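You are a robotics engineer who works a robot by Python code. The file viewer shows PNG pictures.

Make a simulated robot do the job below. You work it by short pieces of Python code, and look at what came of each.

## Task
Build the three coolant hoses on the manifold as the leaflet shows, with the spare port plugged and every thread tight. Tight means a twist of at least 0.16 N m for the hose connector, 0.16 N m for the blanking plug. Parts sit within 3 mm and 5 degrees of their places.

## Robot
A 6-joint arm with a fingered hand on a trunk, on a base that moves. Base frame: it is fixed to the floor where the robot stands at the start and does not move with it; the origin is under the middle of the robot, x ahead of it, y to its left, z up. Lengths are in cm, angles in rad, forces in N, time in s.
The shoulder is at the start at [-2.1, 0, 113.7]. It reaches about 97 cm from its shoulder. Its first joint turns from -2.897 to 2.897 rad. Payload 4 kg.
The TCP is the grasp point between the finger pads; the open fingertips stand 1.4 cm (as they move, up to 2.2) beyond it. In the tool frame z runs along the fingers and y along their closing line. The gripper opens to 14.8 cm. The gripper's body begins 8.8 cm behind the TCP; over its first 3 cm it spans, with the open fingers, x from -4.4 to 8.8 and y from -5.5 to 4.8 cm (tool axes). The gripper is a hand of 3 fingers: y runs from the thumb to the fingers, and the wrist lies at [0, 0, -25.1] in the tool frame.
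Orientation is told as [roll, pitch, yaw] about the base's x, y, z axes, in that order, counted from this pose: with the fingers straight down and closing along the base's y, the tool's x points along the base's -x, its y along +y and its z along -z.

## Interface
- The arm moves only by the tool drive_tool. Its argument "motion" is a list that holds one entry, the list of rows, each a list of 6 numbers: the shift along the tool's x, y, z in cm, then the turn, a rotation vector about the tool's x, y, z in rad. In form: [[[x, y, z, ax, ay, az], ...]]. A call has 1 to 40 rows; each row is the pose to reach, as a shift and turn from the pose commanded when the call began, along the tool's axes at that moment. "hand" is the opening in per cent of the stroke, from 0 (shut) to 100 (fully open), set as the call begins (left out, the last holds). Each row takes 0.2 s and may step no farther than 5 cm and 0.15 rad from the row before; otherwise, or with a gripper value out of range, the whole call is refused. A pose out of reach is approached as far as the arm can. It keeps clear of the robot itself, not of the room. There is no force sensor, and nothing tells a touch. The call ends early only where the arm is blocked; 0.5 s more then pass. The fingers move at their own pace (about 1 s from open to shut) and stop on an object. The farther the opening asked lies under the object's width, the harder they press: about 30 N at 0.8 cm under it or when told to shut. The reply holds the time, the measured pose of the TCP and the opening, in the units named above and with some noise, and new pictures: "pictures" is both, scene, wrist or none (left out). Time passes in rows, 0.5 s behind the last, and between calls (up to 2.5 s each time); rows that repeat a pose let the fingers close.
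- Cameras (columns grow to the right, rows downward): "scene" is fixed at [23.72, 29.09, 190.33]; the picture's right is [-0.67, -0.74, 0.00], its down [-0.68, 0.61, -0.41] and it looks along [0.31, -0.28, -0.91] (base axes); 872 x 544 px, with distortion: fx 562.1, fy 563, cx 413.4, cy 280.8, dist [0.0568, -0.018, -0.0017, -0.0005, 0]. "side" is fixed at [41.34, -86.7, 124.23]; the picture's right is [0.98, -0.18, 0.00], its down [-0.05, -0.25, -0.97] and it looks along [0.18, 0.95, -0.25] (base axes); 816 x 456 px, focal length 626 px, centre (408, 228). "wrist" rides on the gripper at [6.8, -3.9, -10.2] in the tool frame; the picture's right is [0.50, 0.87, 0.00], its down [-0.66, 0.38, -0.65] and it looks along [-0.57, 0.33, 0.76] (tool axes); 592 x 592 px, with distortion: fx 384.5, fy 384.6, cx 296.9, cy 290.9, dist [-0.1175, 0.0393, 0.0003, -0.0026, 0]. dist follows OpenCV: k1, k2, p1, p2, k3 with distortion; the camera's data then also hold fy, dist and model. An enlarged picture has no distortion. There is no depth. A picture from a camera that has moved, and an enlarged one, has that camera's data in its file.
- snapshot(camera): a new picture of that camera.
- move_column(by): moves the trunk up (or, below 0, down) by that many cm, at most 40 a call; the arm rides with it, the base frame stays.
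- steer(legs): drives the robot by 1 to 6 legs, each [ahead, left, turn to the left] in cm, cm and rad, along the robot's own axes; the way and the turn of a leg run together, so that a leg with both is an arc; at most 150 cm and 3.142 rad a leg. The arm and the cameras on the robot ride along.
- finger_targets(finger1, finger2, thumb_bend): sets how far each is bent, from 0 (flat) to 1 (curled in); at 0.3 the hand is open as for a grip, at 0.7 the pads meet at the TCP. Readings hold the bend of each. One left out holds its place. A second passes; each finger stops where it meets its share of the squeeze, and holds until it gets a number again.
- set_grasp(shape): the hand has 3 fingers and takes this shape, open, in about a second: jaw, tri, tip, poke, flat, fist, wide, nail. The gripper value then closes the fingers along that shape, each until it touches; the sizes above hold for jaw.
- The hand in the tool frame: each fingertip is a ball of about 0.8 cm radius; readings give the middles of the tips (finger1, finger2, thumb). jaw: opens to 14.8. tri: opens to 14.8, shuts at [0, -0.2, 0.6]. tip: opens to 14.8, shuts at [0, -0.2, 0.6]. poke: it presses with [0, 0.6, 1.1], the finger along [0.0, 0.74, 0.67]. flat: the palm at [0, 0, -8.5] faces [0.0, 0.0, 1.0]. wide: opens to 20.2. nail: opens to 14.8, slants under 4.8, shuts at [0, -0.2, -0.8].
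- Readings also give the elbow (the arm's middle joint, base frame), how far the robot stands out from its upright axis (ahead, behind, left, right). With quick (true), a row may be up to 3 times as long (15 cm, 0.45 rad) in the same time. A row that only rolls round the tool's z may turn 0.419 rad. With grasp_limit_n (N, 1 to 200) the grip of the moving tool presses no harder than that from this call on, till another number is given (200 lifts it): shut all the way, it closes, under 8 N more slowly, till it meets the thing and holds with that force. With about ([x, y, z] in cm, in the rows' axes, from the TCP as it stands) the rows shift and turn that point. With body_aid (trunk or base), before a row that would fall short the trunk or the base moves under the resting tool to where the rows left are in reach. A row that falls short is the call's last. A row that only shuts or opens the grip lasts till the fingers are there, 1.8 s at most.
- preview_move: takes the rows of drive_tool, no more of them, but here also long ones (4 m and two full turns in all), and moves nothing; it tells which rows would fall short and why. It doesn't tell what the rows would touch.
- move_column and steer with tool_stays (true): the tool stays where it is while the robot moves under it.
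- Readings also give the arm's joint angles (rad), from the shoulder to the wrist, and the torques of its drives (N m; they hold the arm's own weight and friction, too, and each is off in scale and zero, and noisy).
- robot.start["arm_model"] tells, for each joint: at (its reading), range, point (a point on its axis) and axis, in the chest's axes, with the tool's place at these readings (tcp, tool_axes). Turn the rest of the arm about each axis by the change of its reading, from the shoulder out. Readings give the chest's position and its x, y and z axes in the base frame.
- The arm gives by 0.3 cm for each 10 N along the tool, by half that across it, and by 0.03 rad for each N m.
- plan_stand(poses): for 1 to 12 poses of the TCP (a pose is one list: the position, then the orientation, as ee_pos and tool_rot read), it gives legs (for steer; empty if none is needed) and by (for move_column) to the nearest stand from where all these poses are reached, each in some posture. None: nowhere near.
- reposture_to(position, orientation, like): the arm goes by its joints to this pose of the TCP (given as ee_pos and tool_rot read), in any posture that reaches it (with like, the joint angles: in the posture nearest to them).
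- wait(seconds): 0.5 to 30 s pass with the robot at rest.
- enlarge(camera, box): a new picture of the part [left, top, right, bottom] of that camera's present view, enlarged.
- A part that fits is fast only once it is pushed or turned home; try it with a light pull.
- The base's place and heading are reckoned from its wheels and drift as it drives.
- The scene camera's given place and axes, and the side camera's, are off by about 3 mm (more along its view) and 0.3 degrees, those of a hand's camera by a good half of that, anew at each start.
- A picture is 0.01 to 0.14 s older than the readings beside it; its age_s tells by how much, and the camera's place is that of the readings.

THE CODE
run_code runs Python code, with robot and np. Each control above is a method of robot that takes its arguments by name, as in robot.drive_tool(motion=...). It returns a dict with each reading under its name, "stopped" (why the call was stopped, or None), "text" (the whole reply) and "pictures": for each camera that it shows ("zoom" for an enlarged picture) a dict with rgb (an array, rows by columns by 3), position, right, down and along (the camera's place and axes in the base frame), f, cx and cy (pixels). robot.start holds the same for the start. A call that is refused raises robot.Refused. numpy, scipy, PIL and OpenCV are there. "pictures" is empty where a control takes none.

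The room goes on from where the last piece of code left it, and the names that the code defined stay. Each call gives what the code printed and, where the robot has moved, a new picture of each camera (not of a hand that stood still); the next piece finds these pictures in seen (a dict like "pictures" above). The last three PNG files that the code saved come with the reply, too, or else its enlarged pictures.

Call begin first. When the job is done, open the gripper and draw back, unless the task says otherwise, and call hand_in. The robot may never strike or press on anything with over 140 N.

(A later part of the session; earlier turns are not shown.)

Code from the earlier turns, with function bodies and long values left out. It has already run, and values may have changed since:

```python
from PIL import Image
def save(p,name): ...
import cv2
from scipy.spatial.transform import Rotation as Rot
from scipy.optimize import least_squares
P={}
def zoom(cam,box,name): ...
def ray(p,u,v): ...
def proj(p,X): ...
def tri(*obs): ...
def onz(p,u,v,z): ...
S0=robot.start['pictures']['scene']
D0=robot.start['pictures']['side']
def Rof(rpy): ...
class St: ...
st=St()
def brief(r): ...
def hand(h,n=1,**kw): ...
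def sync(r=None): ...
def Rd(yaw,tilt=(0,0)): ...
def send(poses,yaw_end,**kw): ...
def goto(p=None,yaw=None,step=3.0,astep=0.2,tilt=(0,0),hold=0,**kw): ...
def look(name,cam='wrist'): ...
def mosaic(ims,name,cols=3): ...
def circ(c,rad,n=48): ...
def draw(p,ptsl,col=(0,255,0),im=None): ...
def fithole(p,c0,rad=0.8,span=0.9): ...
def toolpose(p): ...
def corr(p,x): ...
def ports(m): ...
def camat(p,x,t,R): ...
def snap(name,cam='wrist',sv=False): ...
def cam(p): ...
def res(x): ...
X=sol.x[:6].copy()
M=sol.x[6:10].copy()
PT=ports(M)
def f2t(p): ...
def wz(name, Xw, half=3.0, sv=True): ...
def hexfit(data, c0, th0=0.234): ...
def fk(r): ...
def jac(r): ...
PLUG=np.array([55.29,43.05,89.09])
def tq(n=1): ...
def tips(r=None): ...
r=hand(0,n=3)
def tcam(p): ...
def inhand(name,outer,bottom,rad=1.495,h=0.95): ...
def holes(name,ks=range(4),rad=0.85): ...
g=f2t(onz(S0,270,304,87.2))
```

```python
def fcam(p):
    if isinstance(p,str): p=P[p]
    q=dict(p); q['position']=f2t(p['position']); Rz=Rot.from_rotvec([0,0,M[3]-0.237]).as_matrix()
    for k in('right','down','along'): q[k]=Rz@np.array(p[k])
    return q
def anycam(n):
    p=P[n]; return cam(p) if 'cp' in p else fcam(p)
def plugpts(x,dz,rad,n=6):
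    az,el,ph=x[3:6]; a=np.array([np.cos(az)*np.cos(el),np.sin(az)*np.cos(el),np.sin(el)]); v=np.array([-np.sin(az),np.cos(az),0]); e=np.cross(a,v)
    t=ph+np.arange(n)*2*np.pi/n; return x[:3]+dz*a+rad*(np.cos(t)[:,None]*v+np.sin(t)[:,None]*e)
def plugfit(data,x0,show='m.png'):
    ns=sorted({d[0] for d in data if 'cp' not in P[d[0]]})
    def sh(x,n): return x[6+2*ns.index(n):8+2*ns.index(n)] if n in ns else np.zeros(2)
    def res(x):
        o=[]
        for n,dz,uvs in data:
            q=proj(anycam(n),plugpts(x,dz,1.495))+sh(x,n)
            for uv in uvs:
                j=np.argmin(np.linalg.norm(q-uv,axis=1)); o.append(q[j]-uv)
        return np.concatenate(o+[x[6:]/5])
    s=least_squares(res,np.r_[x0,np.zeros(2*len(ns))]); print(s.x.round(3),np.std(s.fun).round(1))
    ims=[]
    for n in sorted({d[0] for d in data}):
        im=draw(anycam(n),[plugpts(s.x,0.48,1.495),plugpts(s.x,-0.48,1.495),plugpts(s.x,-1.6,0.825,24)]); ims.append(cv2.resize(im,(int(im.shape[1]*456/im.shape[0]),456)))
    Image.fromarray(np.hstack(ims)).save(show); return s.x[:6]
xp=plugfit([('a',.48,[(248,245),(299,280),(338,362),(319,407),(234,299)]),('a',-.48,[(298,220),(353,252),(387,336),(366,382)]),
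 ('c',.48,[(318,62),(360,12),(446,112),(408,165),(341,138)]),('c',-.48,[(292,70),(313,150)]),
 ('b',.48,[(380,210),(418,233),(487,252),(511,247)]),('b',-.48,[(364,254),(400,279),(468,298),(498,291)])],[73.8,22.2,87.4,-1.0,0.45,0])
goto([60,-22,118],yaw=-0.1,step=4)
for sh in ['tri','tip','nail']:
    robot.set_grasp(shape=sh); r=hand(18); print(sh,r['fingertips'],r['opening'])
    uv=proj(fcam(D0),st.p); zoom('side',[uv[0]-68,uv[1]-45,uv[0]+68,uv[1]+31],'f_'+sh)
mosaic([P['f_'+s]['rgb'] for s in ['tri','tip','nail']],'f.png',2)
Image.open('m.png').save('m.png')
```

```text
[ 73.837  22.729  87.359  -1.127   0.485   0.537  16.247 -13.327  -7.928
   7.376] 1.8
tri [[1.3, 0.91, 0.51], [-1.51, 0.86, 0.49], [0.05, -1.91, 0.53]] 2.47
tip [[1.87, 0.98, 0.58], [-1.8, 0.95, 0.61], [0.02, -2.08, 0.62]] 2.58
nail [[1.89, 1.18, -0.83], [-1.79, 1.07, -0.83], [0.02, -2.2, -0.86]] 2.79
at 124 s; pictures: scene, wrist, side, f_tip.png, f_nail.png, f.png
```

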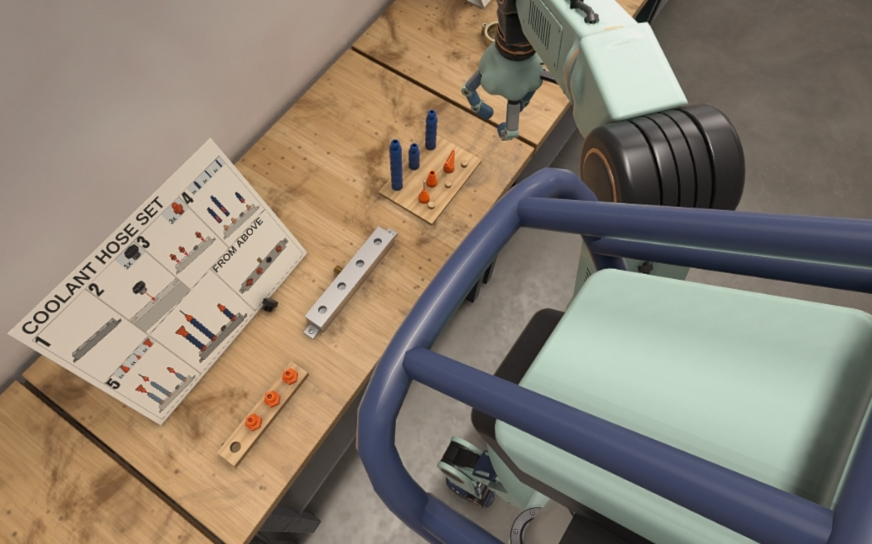

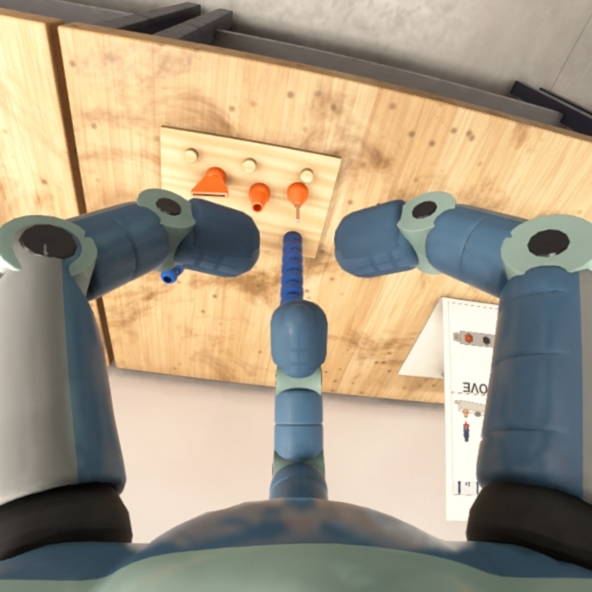

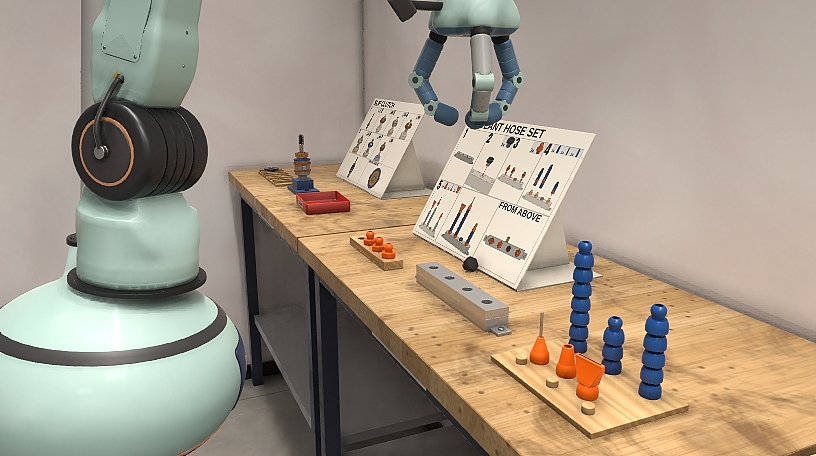

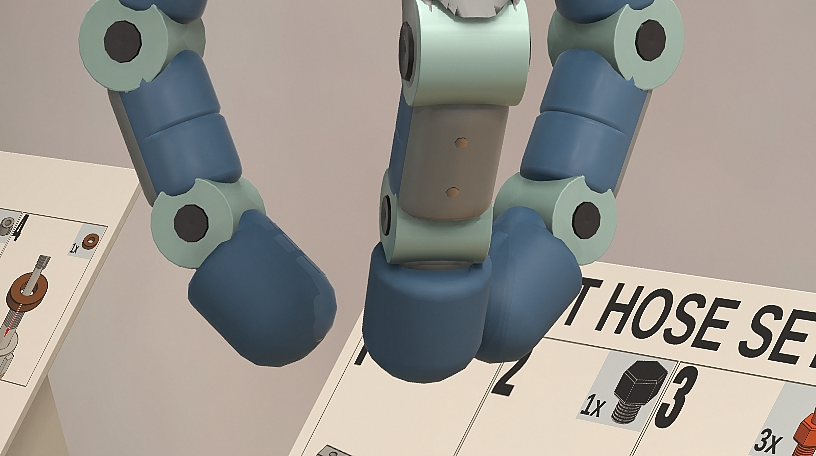

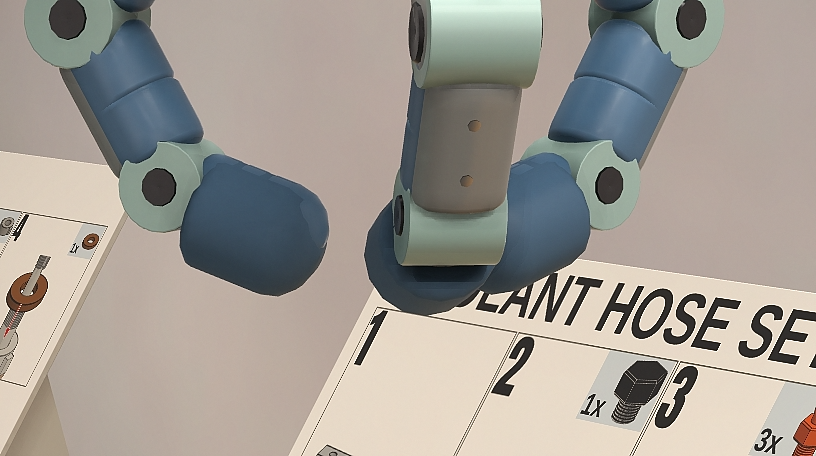

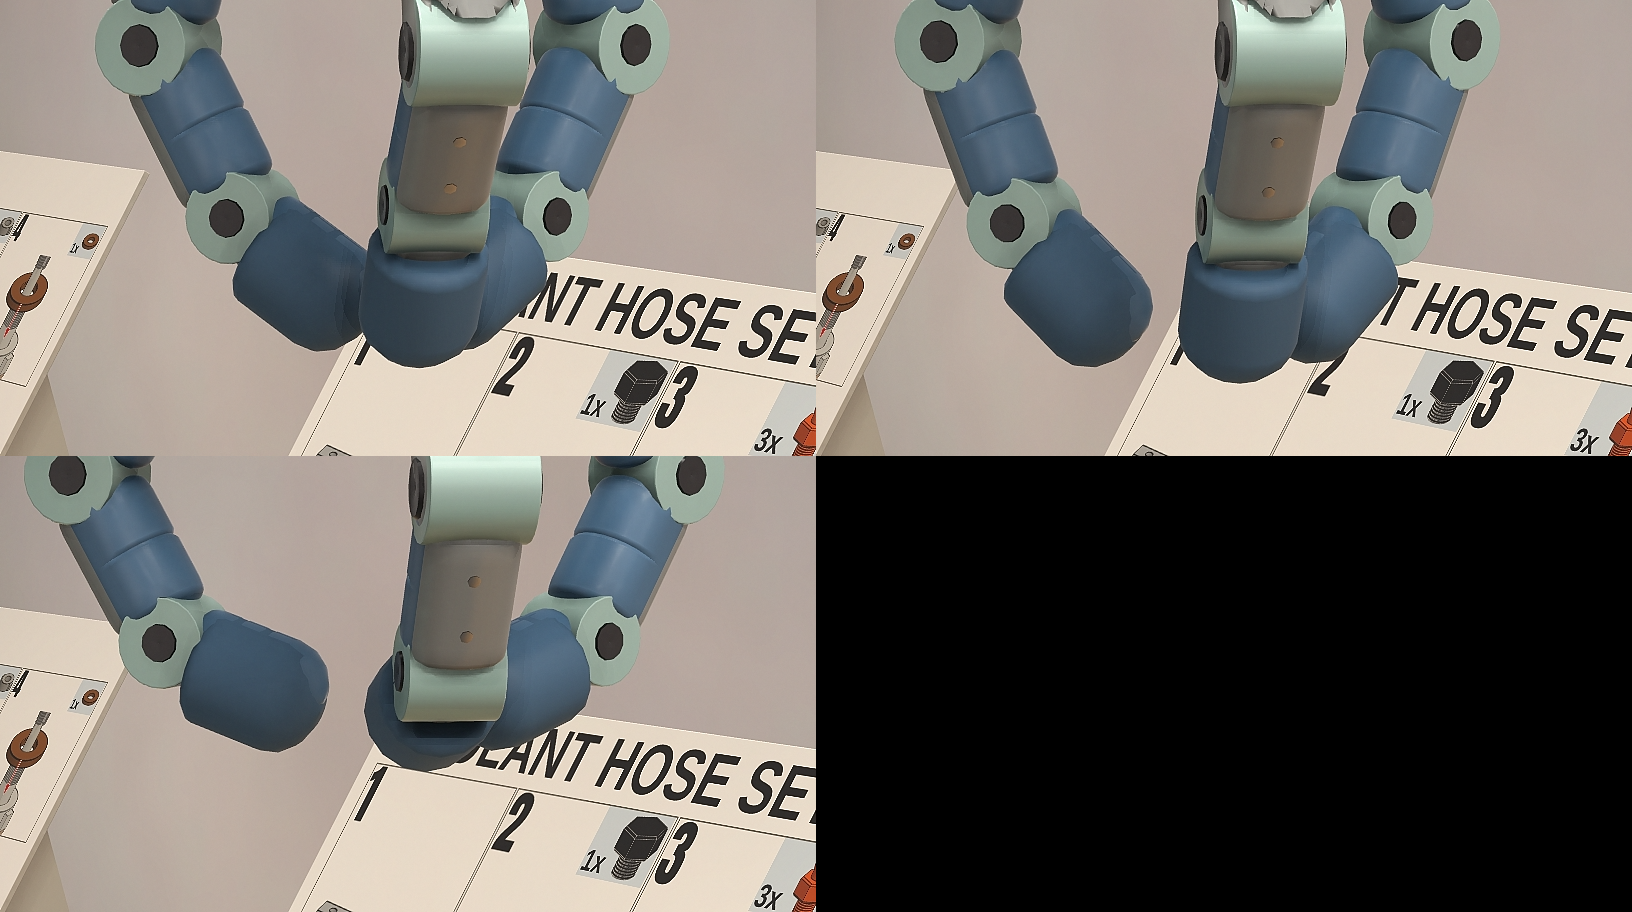

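```python
robot.set_grasp(shape='tri')
r=robot.finger_targets(finger1=1.0,finger2=0.42,thumb_bend=1.0); r=robot.wait(seconds=1); st.r=r; print(r['fingertips'],r['bend'])
Image.open('m.png').save('m.png')
uv=proj(fcam(D0),st.p); zoom('side',[uv[0]-130,0,uv[0]+130,uv[1]+40],'b')
```

```text
[[-1.16, -0.85, -1.88], [-5.22, 2.99, 0.66], [0.0, 2.66, -4.17]] [0.86, 0.42, 1.0]
at 127 s; pictures: scene, wrist, side, b.png
```

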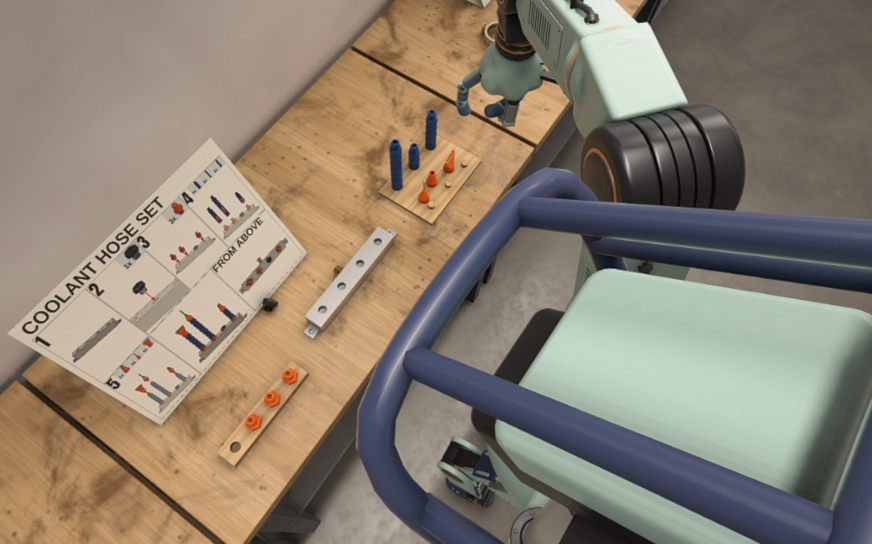

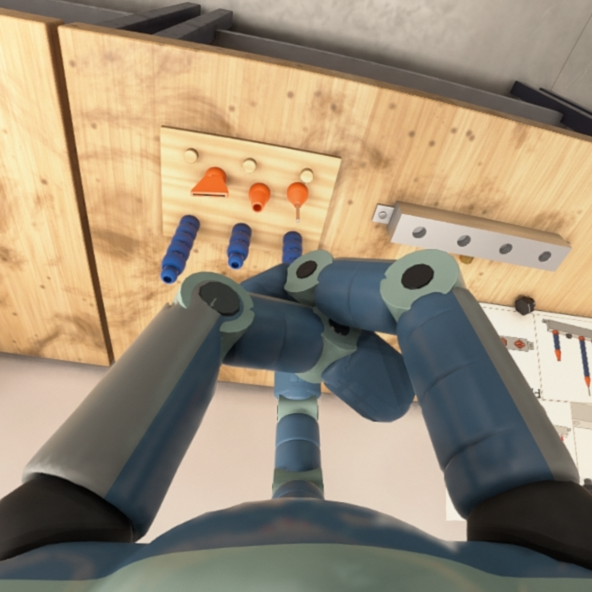

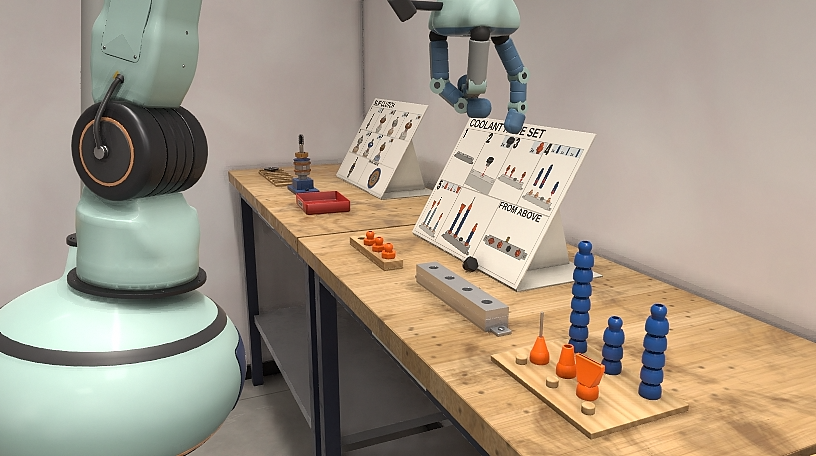

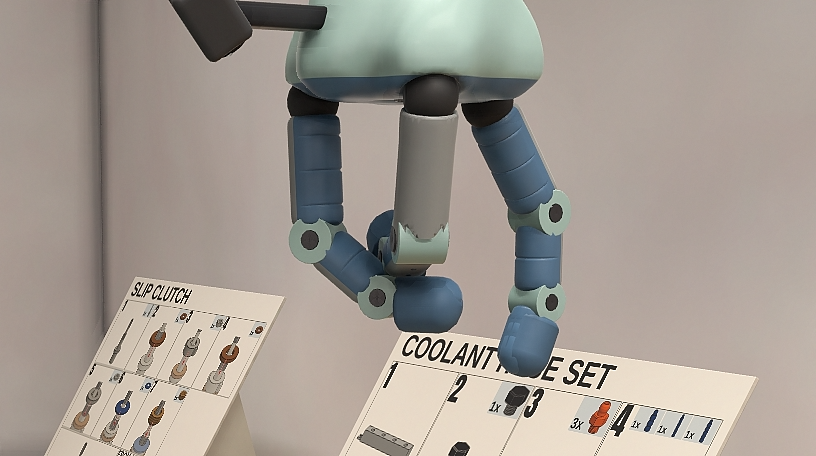

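```python
robot.set_grasp(shape='tri'); hand(100)
N=np.array([0.9695,0.2451,0]); TL=np.array([-0.2451,0.9695,0]); UP=np.array([0,0,1.])
tilt20=TL[:2]*0.35; yw=-0.29
def tipgo(c,**kw):
    R=Rd(yw,tilt20); return goto(np.array(c)-R@np.array([-7.05,4.1,0.4]),yaw=yw,tilt=tilt20,**kw)
goto([64,15,108],yaw=yw,step=4)
tipgo([74.88,23.82,96],step=2); r=tipgo([74.88,23.82,91],step=1,hold=1); print(brief(r),tips())
wz('a',[74,23,88],4); zoom('side',[440,235,510,285],'c')
```

```text
t=133.9 pos=[67.53, 22.03, 94.17] rot=[-0.187, 0.297, -0.322] open=14.69 q=[-0.234, 0.714, 0.0, 1.407, 0.054, 1.244, -0.817] tq=[-1.64, -22.45, -0.17, -5.55, 0.11, 0.12, -0.05] stop=None [[ 7.18  4.1   0.62]
 [-7.04  4.06  0.6 ]
 [-0.04 -8.28  0.47]]
at 134 s; pictures: scene, wrist, side, a.png, c.png
```

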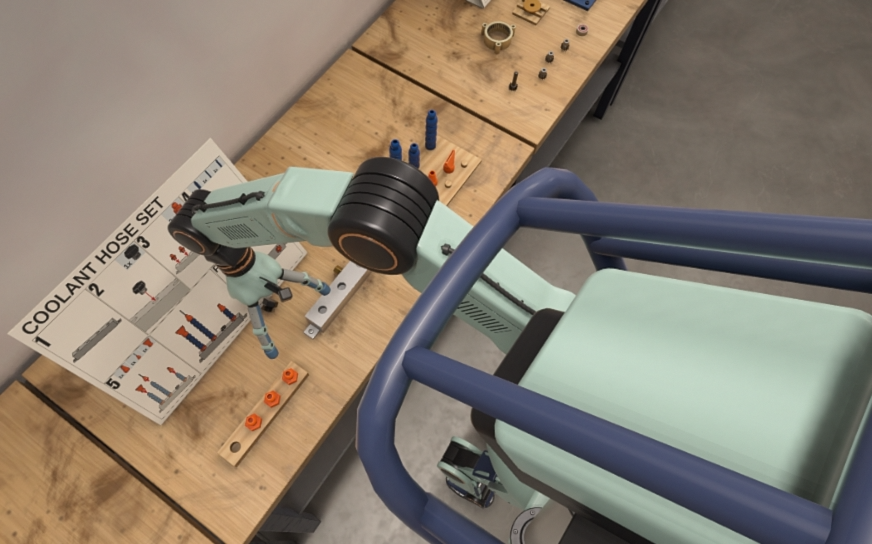

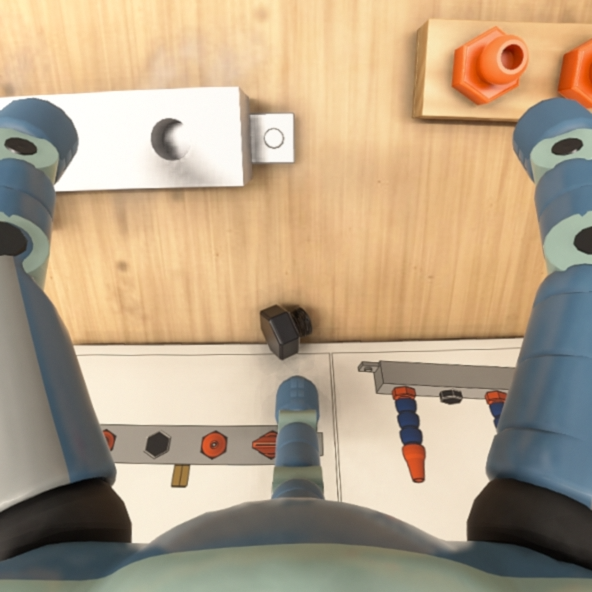

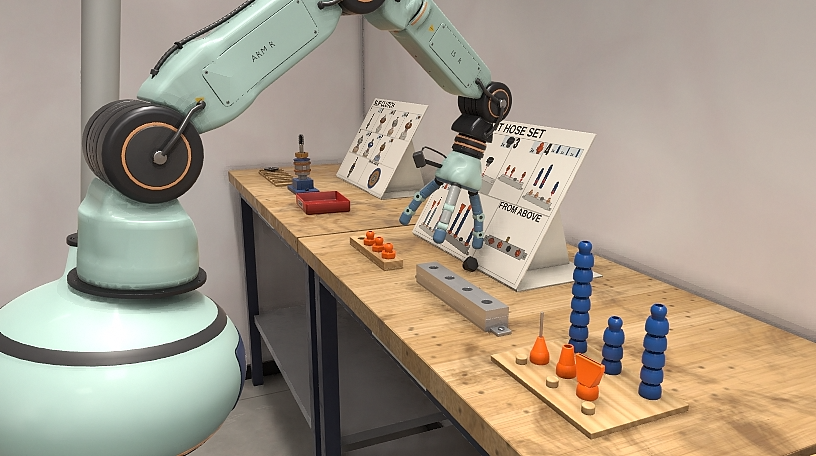

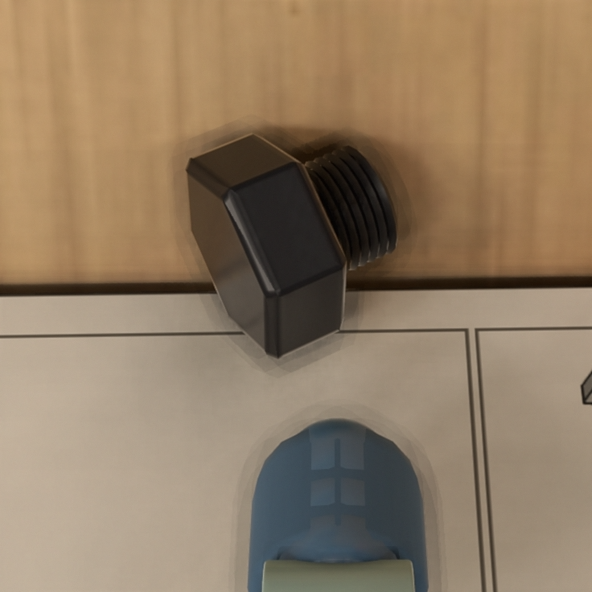

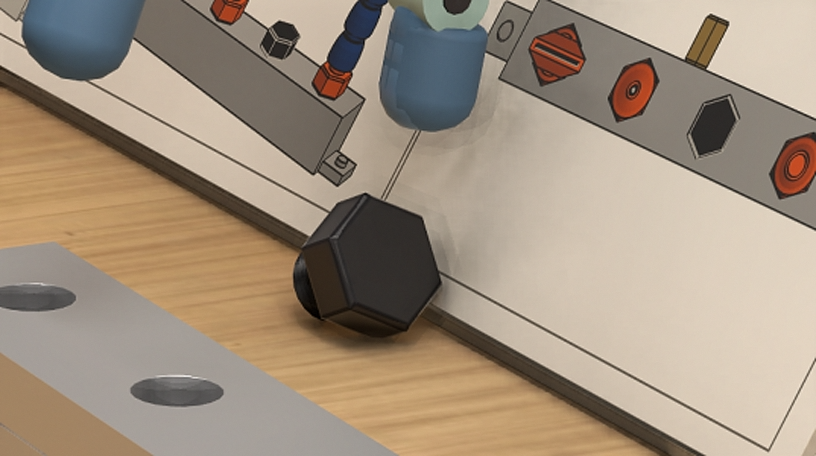

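```python
c=np.array([75.05,23.5,90.2]); tipgo(c,step=0.4); T0=tq(2)
for z in (89.8,89.55,89.3):
    c[2]=z; tipgo(c); print(z,(tq()-T0).round(2))
for i in range(5):
    c=c-0.3*N-0.08*UP; tipgo(c); print(c.round(2),(tq()-T0).round(2))
wz('a',[73,23,88],4); zoom('side',[440,235,510,285],'c')
```

```text
89.8 [ 0.16 -0.24  0.1   0.37  0.03  0.    0.  ]
89.55 [ 0.03  0.16  0.22  0.06  0.02  0.01 -0.03]
89.3 [ 0.09  0.2   0.03  0.41  0.03 -0.06  0.  ]
[74.76 23.43 89.22] [-0.13 -0.06  0.22  0.46  0.02  0.02  0.02]
[74.47 23.35 89.14] [ 0.05  0.48  0.08  0.87 -0.05  0.03  0.04]
[74.18 23.28 89.06] [ 0.01  1.22  0.16  1.4  -0.05  0.18  0.04]
[73.89 23.21 88.98] [ 0.95  2.82 -0.05  1.58 -0.12  0.39  0.1 ]
[73.6  23.13 88.9 ] [ 0.39  3.4  -0.06  2.55 -0.22  0.3   0.11]
at 140 s; pictures: scene, wrist, side, a.png, c.png
```

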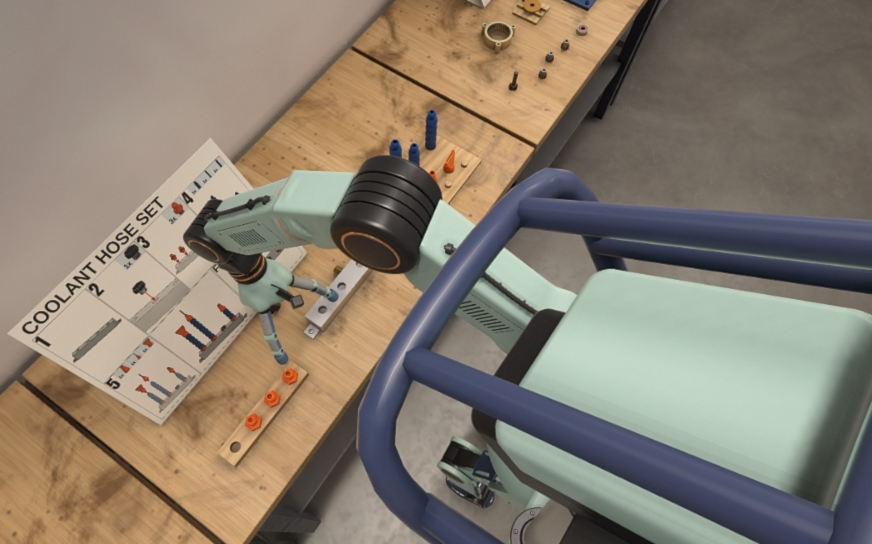

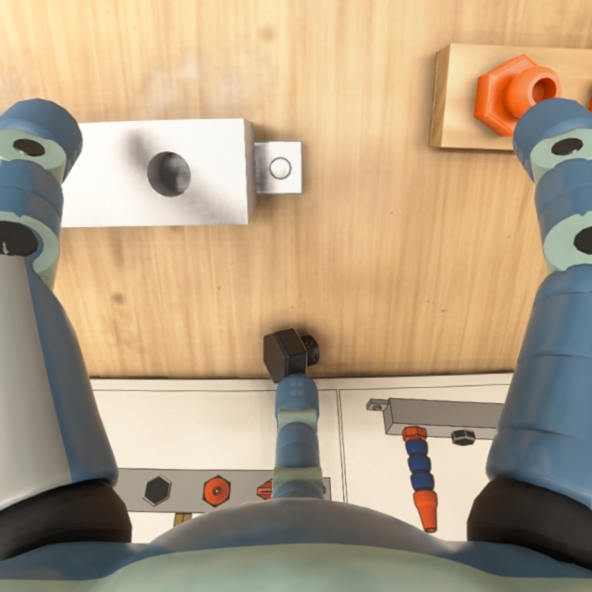

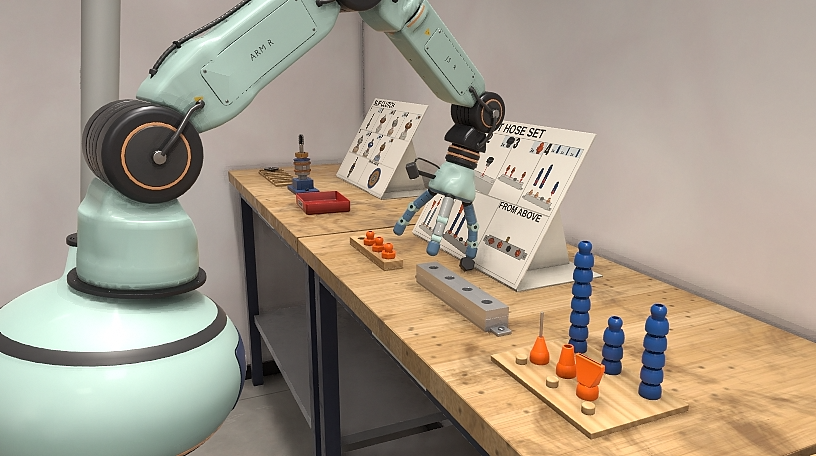

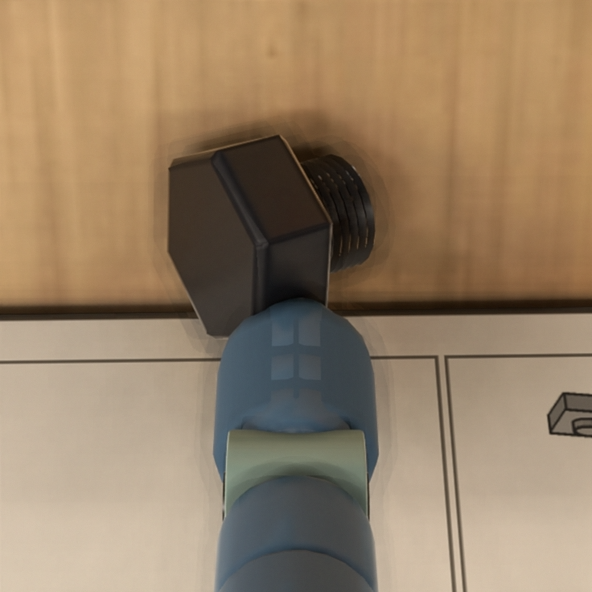

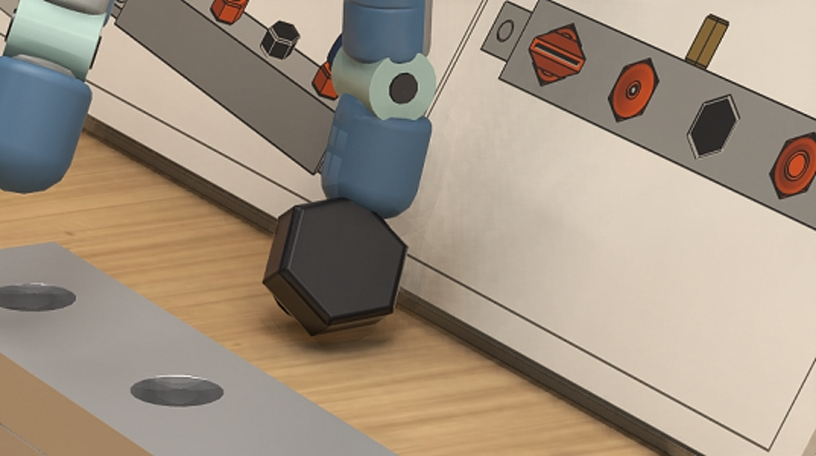

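```python
c=c+0.3*N+0.5*UP; tipgo(c,step=0.3); c=c+1.0*N+1.2*UP; tipgo(c,step=0.5,hold=1); print(c)
wz('a',[73,23,88],4); zoom('side',[440,235,510,285],'c')
```

```text
[74.8561  23.45098 90.6    ]
at 142 s; pictures: scene, wrist, side, a.png, c.png
```

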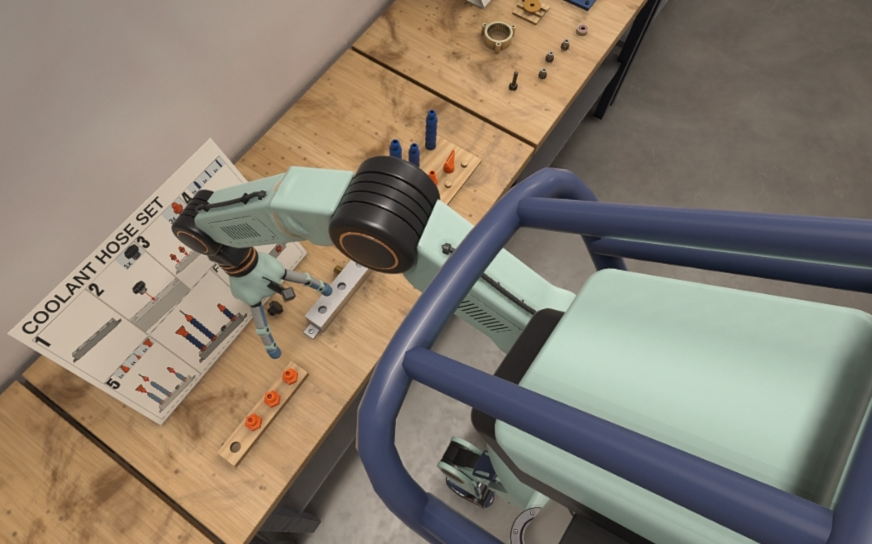

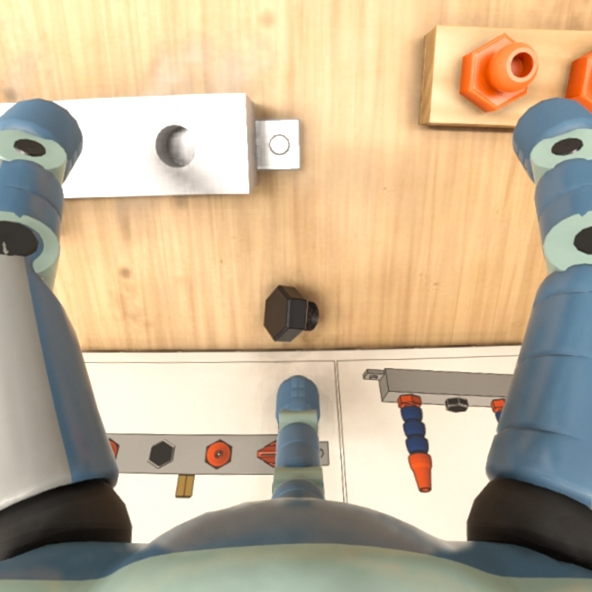

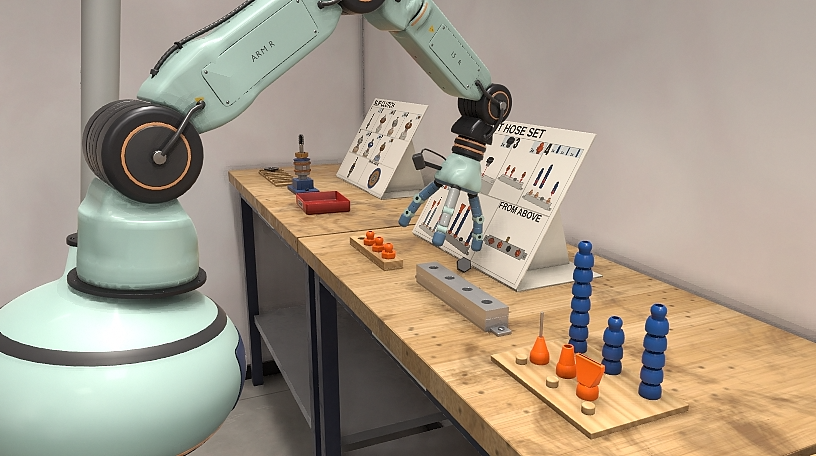

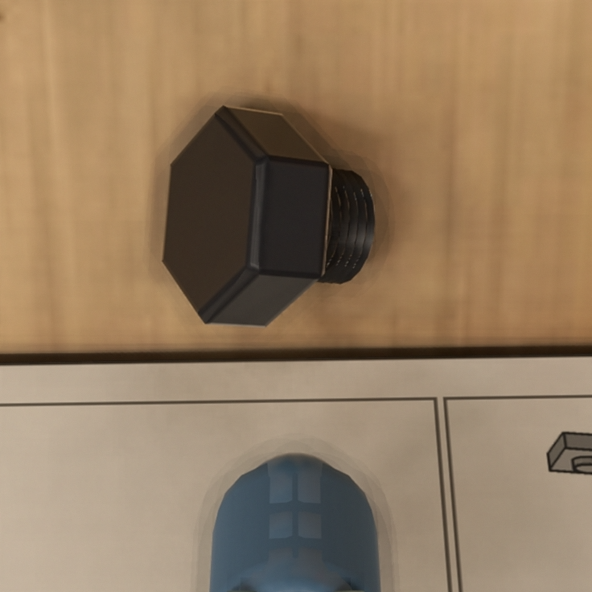

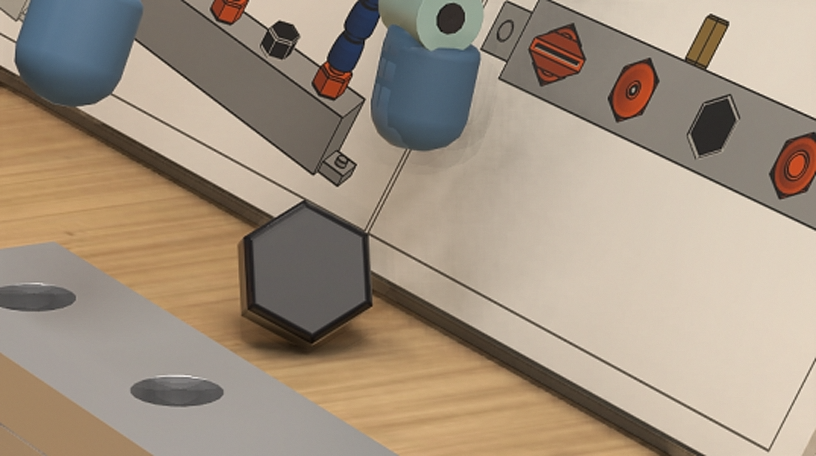

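```python
xp=plugfit([('a',.48,[(224,106),(266,157),(257,274),(206,323),(163,259),(171,163)]),('a',-.48,[(280,113),(329,165),(322,275),(266,325)]),
 ('c',.48,[(304,200),(369,234),(373,305),(312,341),(247,307),(244,237)])],[72.3,22.5,87.4,-1.45,0.48,0.52])
print(xp[:3]@N, xp[:3]@TL)
P['a_old']=P['a']
goto(st.p+[-1,0,3],yaw=yw,tilt=tilt20); goto([69,22,97],yaw=yw); goto([69,22,97],yaw=1.0,astep=0.3); goto([69,23,94],hold=2)
wz('d',xp[:3],3.5); 
```

```text
[ 72.351  22.112  87.322  -1.677   0.486   0.515 -13.447   0.725] 1.4
75.56342917255458 3.7042120612386102
at 147 s; pictures: scene, wrist, side, m.png, d.png
```

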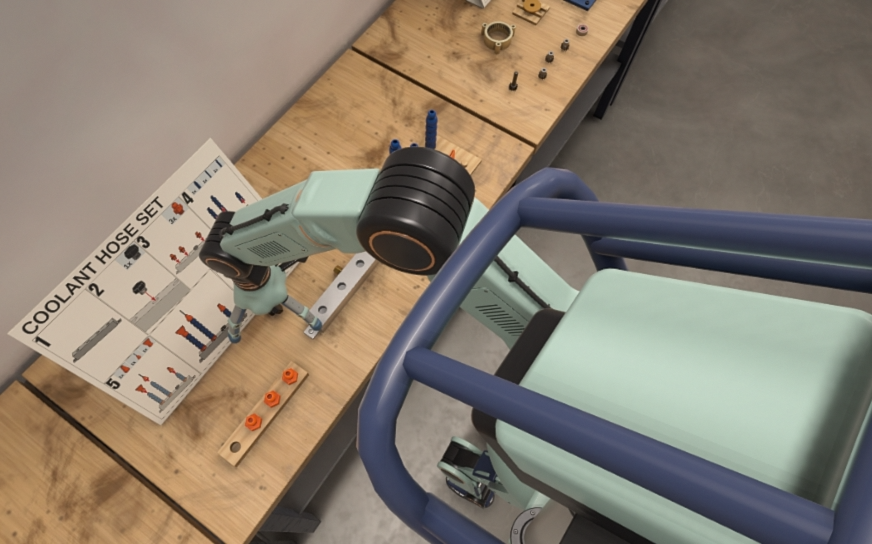

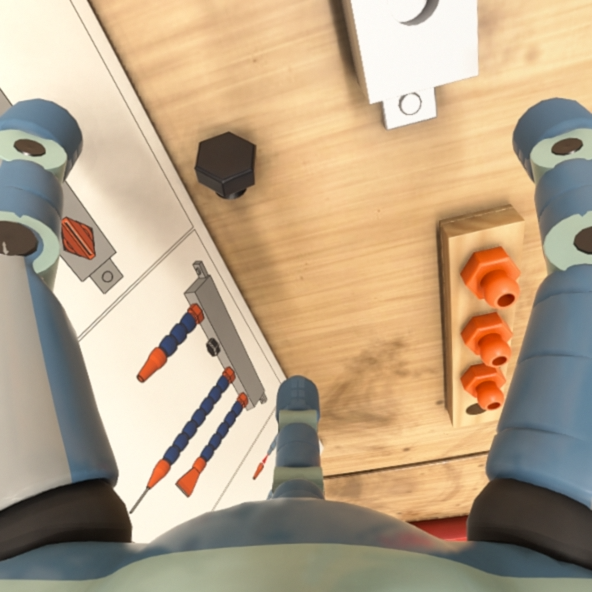

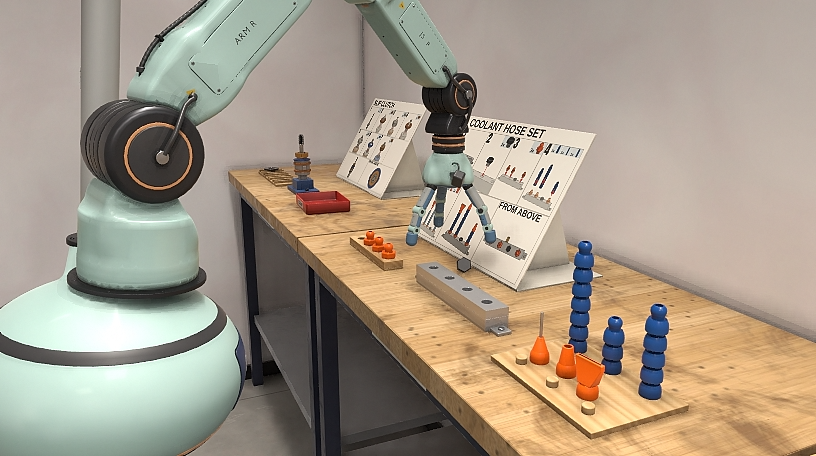

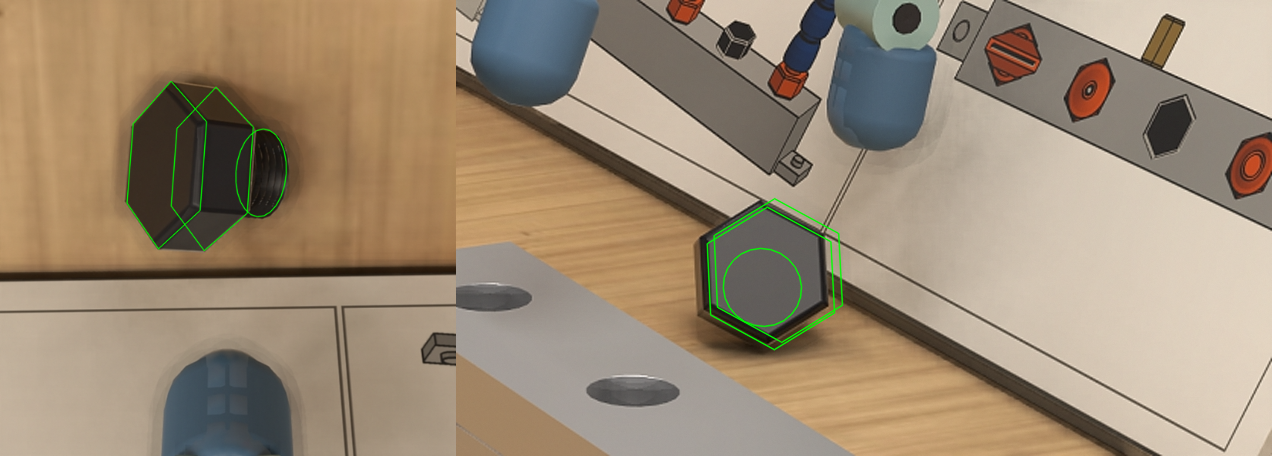

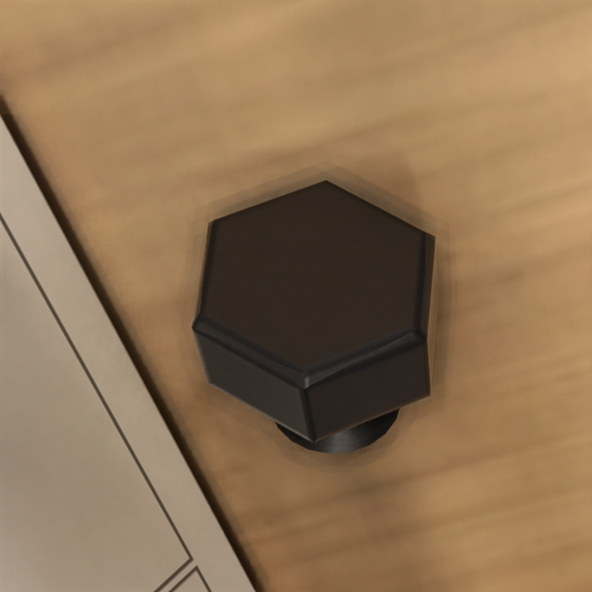

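```python
xp=plugfit([('a_old',.48,[(224,106),(266,157),(257,274),(206,323),(163,259),(171,163)]),('a_old',-.48,[(280,113),(329,165),(322,275),(266,325)]),
 ('d',.48,[(192,326),(305,388),(428,340),(435,236),(209,221)]),('d',-.48,[(209,384),(312,441),(430,395)])],[72.3,22.5,87.4,-1.65,0.48,0.52])
YG=0.234+np.pi/3
goto([66,26,97],yaw=YG); hand(28); goto([56.5,38.2,97]); goto([56.5,38.2,93],hold=2); 
wz('k0',[56.5,38.2,89.5],3)
goto(yaw=YG-2.094,astep=0.35,hold=2); wz('k1',[56.5,38.2,89.5],3)
goto(yaw=YG,astep=0.35,hold=1)
zoom('side',[445,250,485,280],'c')
```

```text
[72.142 22.061 87.633 -1.684  0.459  0.529] 3.8
at 157 s; pictures: scene, wrist, side, k0.png, k1.png, c.png
```

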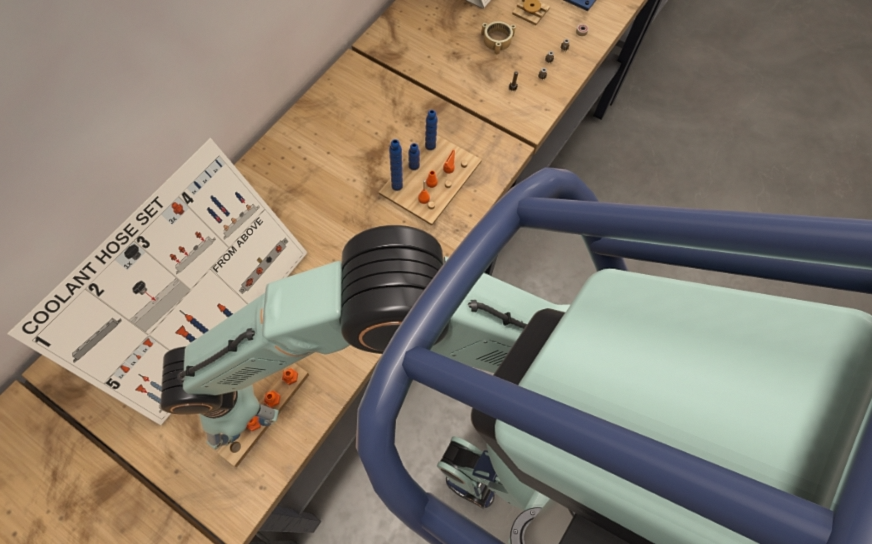

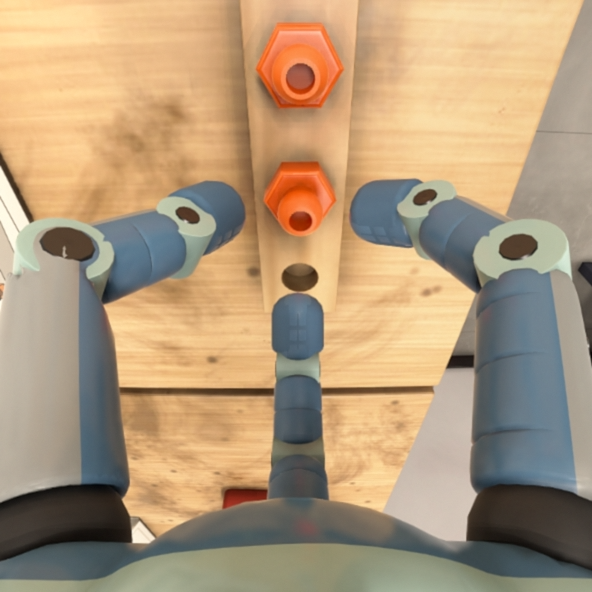

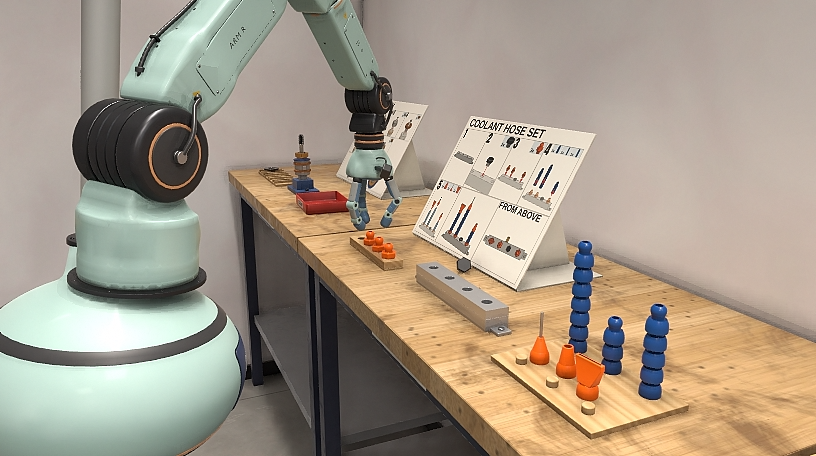

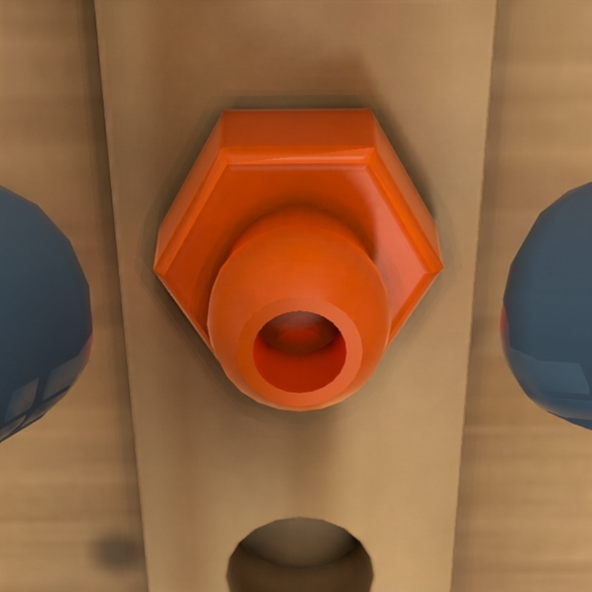

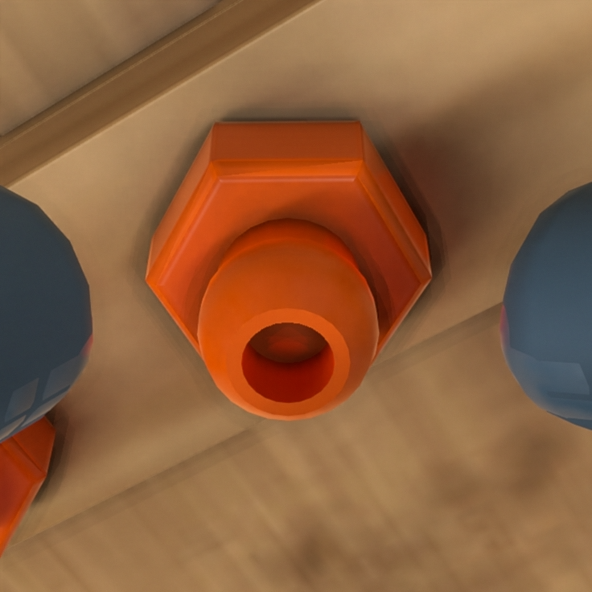

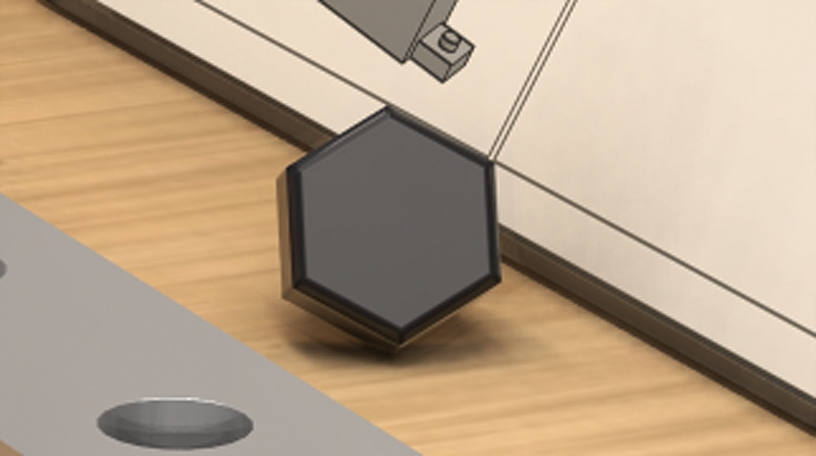

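```python
x=hexfit([('k0','o',[(221,149),(376,148),(443,268),(153,268)]),('k0','b',[(223,111),(372,109)]),('k1','o',[(211,161),(364,160),(432,276),(145,279)]),('k1','b',[(214,123),(360,121)])],[56.5,38.2,89.1])
K=x[:2].copy()
def rad(r=None):
    f=tips(r); return np.hypot(f[:,0],f[:,1]).round(2), np.hypot(f[:,0],f[:,1]).mean().round(3), f[:,2]
def force(T0,T=None):
    T=tq() if T is None else T; J=jac(st.r); dT=T-T0; idx=[0,1,3,4,5]; w=1/np.array([.3,.3,.3,.08,.08])
    return -np.linalg.lstsq(J[idx,:3]*w[:,None],dT[idx]*w,rcond=None)[0]
robot.set_grasp(shape='tip'); hand(24); print(st.r['opening'],rad())
goto([*K,91],step=1); goto([*K,89.9],step=0.5); T0=tq(2)
for z in (89.6,89.45,89.3,89.2,89.1):
    goto([*K,z]); F=force(T0); print(z,st.r['ee_pos'],F.round(1))
    if F[2]>3: break
hand(0,grasp_limit_n=4); hand(0,n=4); print(st.r['opening'],rad(),force(T0).round(1))
wz('a',[*K,89],3.5)
```

```text
['b', 'o'] [56.5   38.111  0.233 88.058  1.523 88.947  1.508] 0.9
3.52 (array([2.49, 2.45, 2.5 ]), np.float64(2.478), array([0.55, 0.54, 0.64]))
89.6 [56.29, 38.04, 89.61] [-0.1 -0.3 -0.2]
89.45 [56.31, 37.9, 89.49] [ 0.   0.  -0.2]
89.3 [56.27, 37.88, 89.14] [-0.2 -0.5  2.1]
89.2 [56.26, 37.87, 89.14] [ 0.1 -0.1  1. ]
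89.1 [56.27, 37.82, 89.3] [-0.3 -0.   3.9]
2.77 (array([2.  , 2.24, 1.96]), np.float64(2.065), array([0.42, 0.61, 0.47])) [-0.5  0.8  4.1]
at 167 s; pictures: scene, wrist, side, a.png
```

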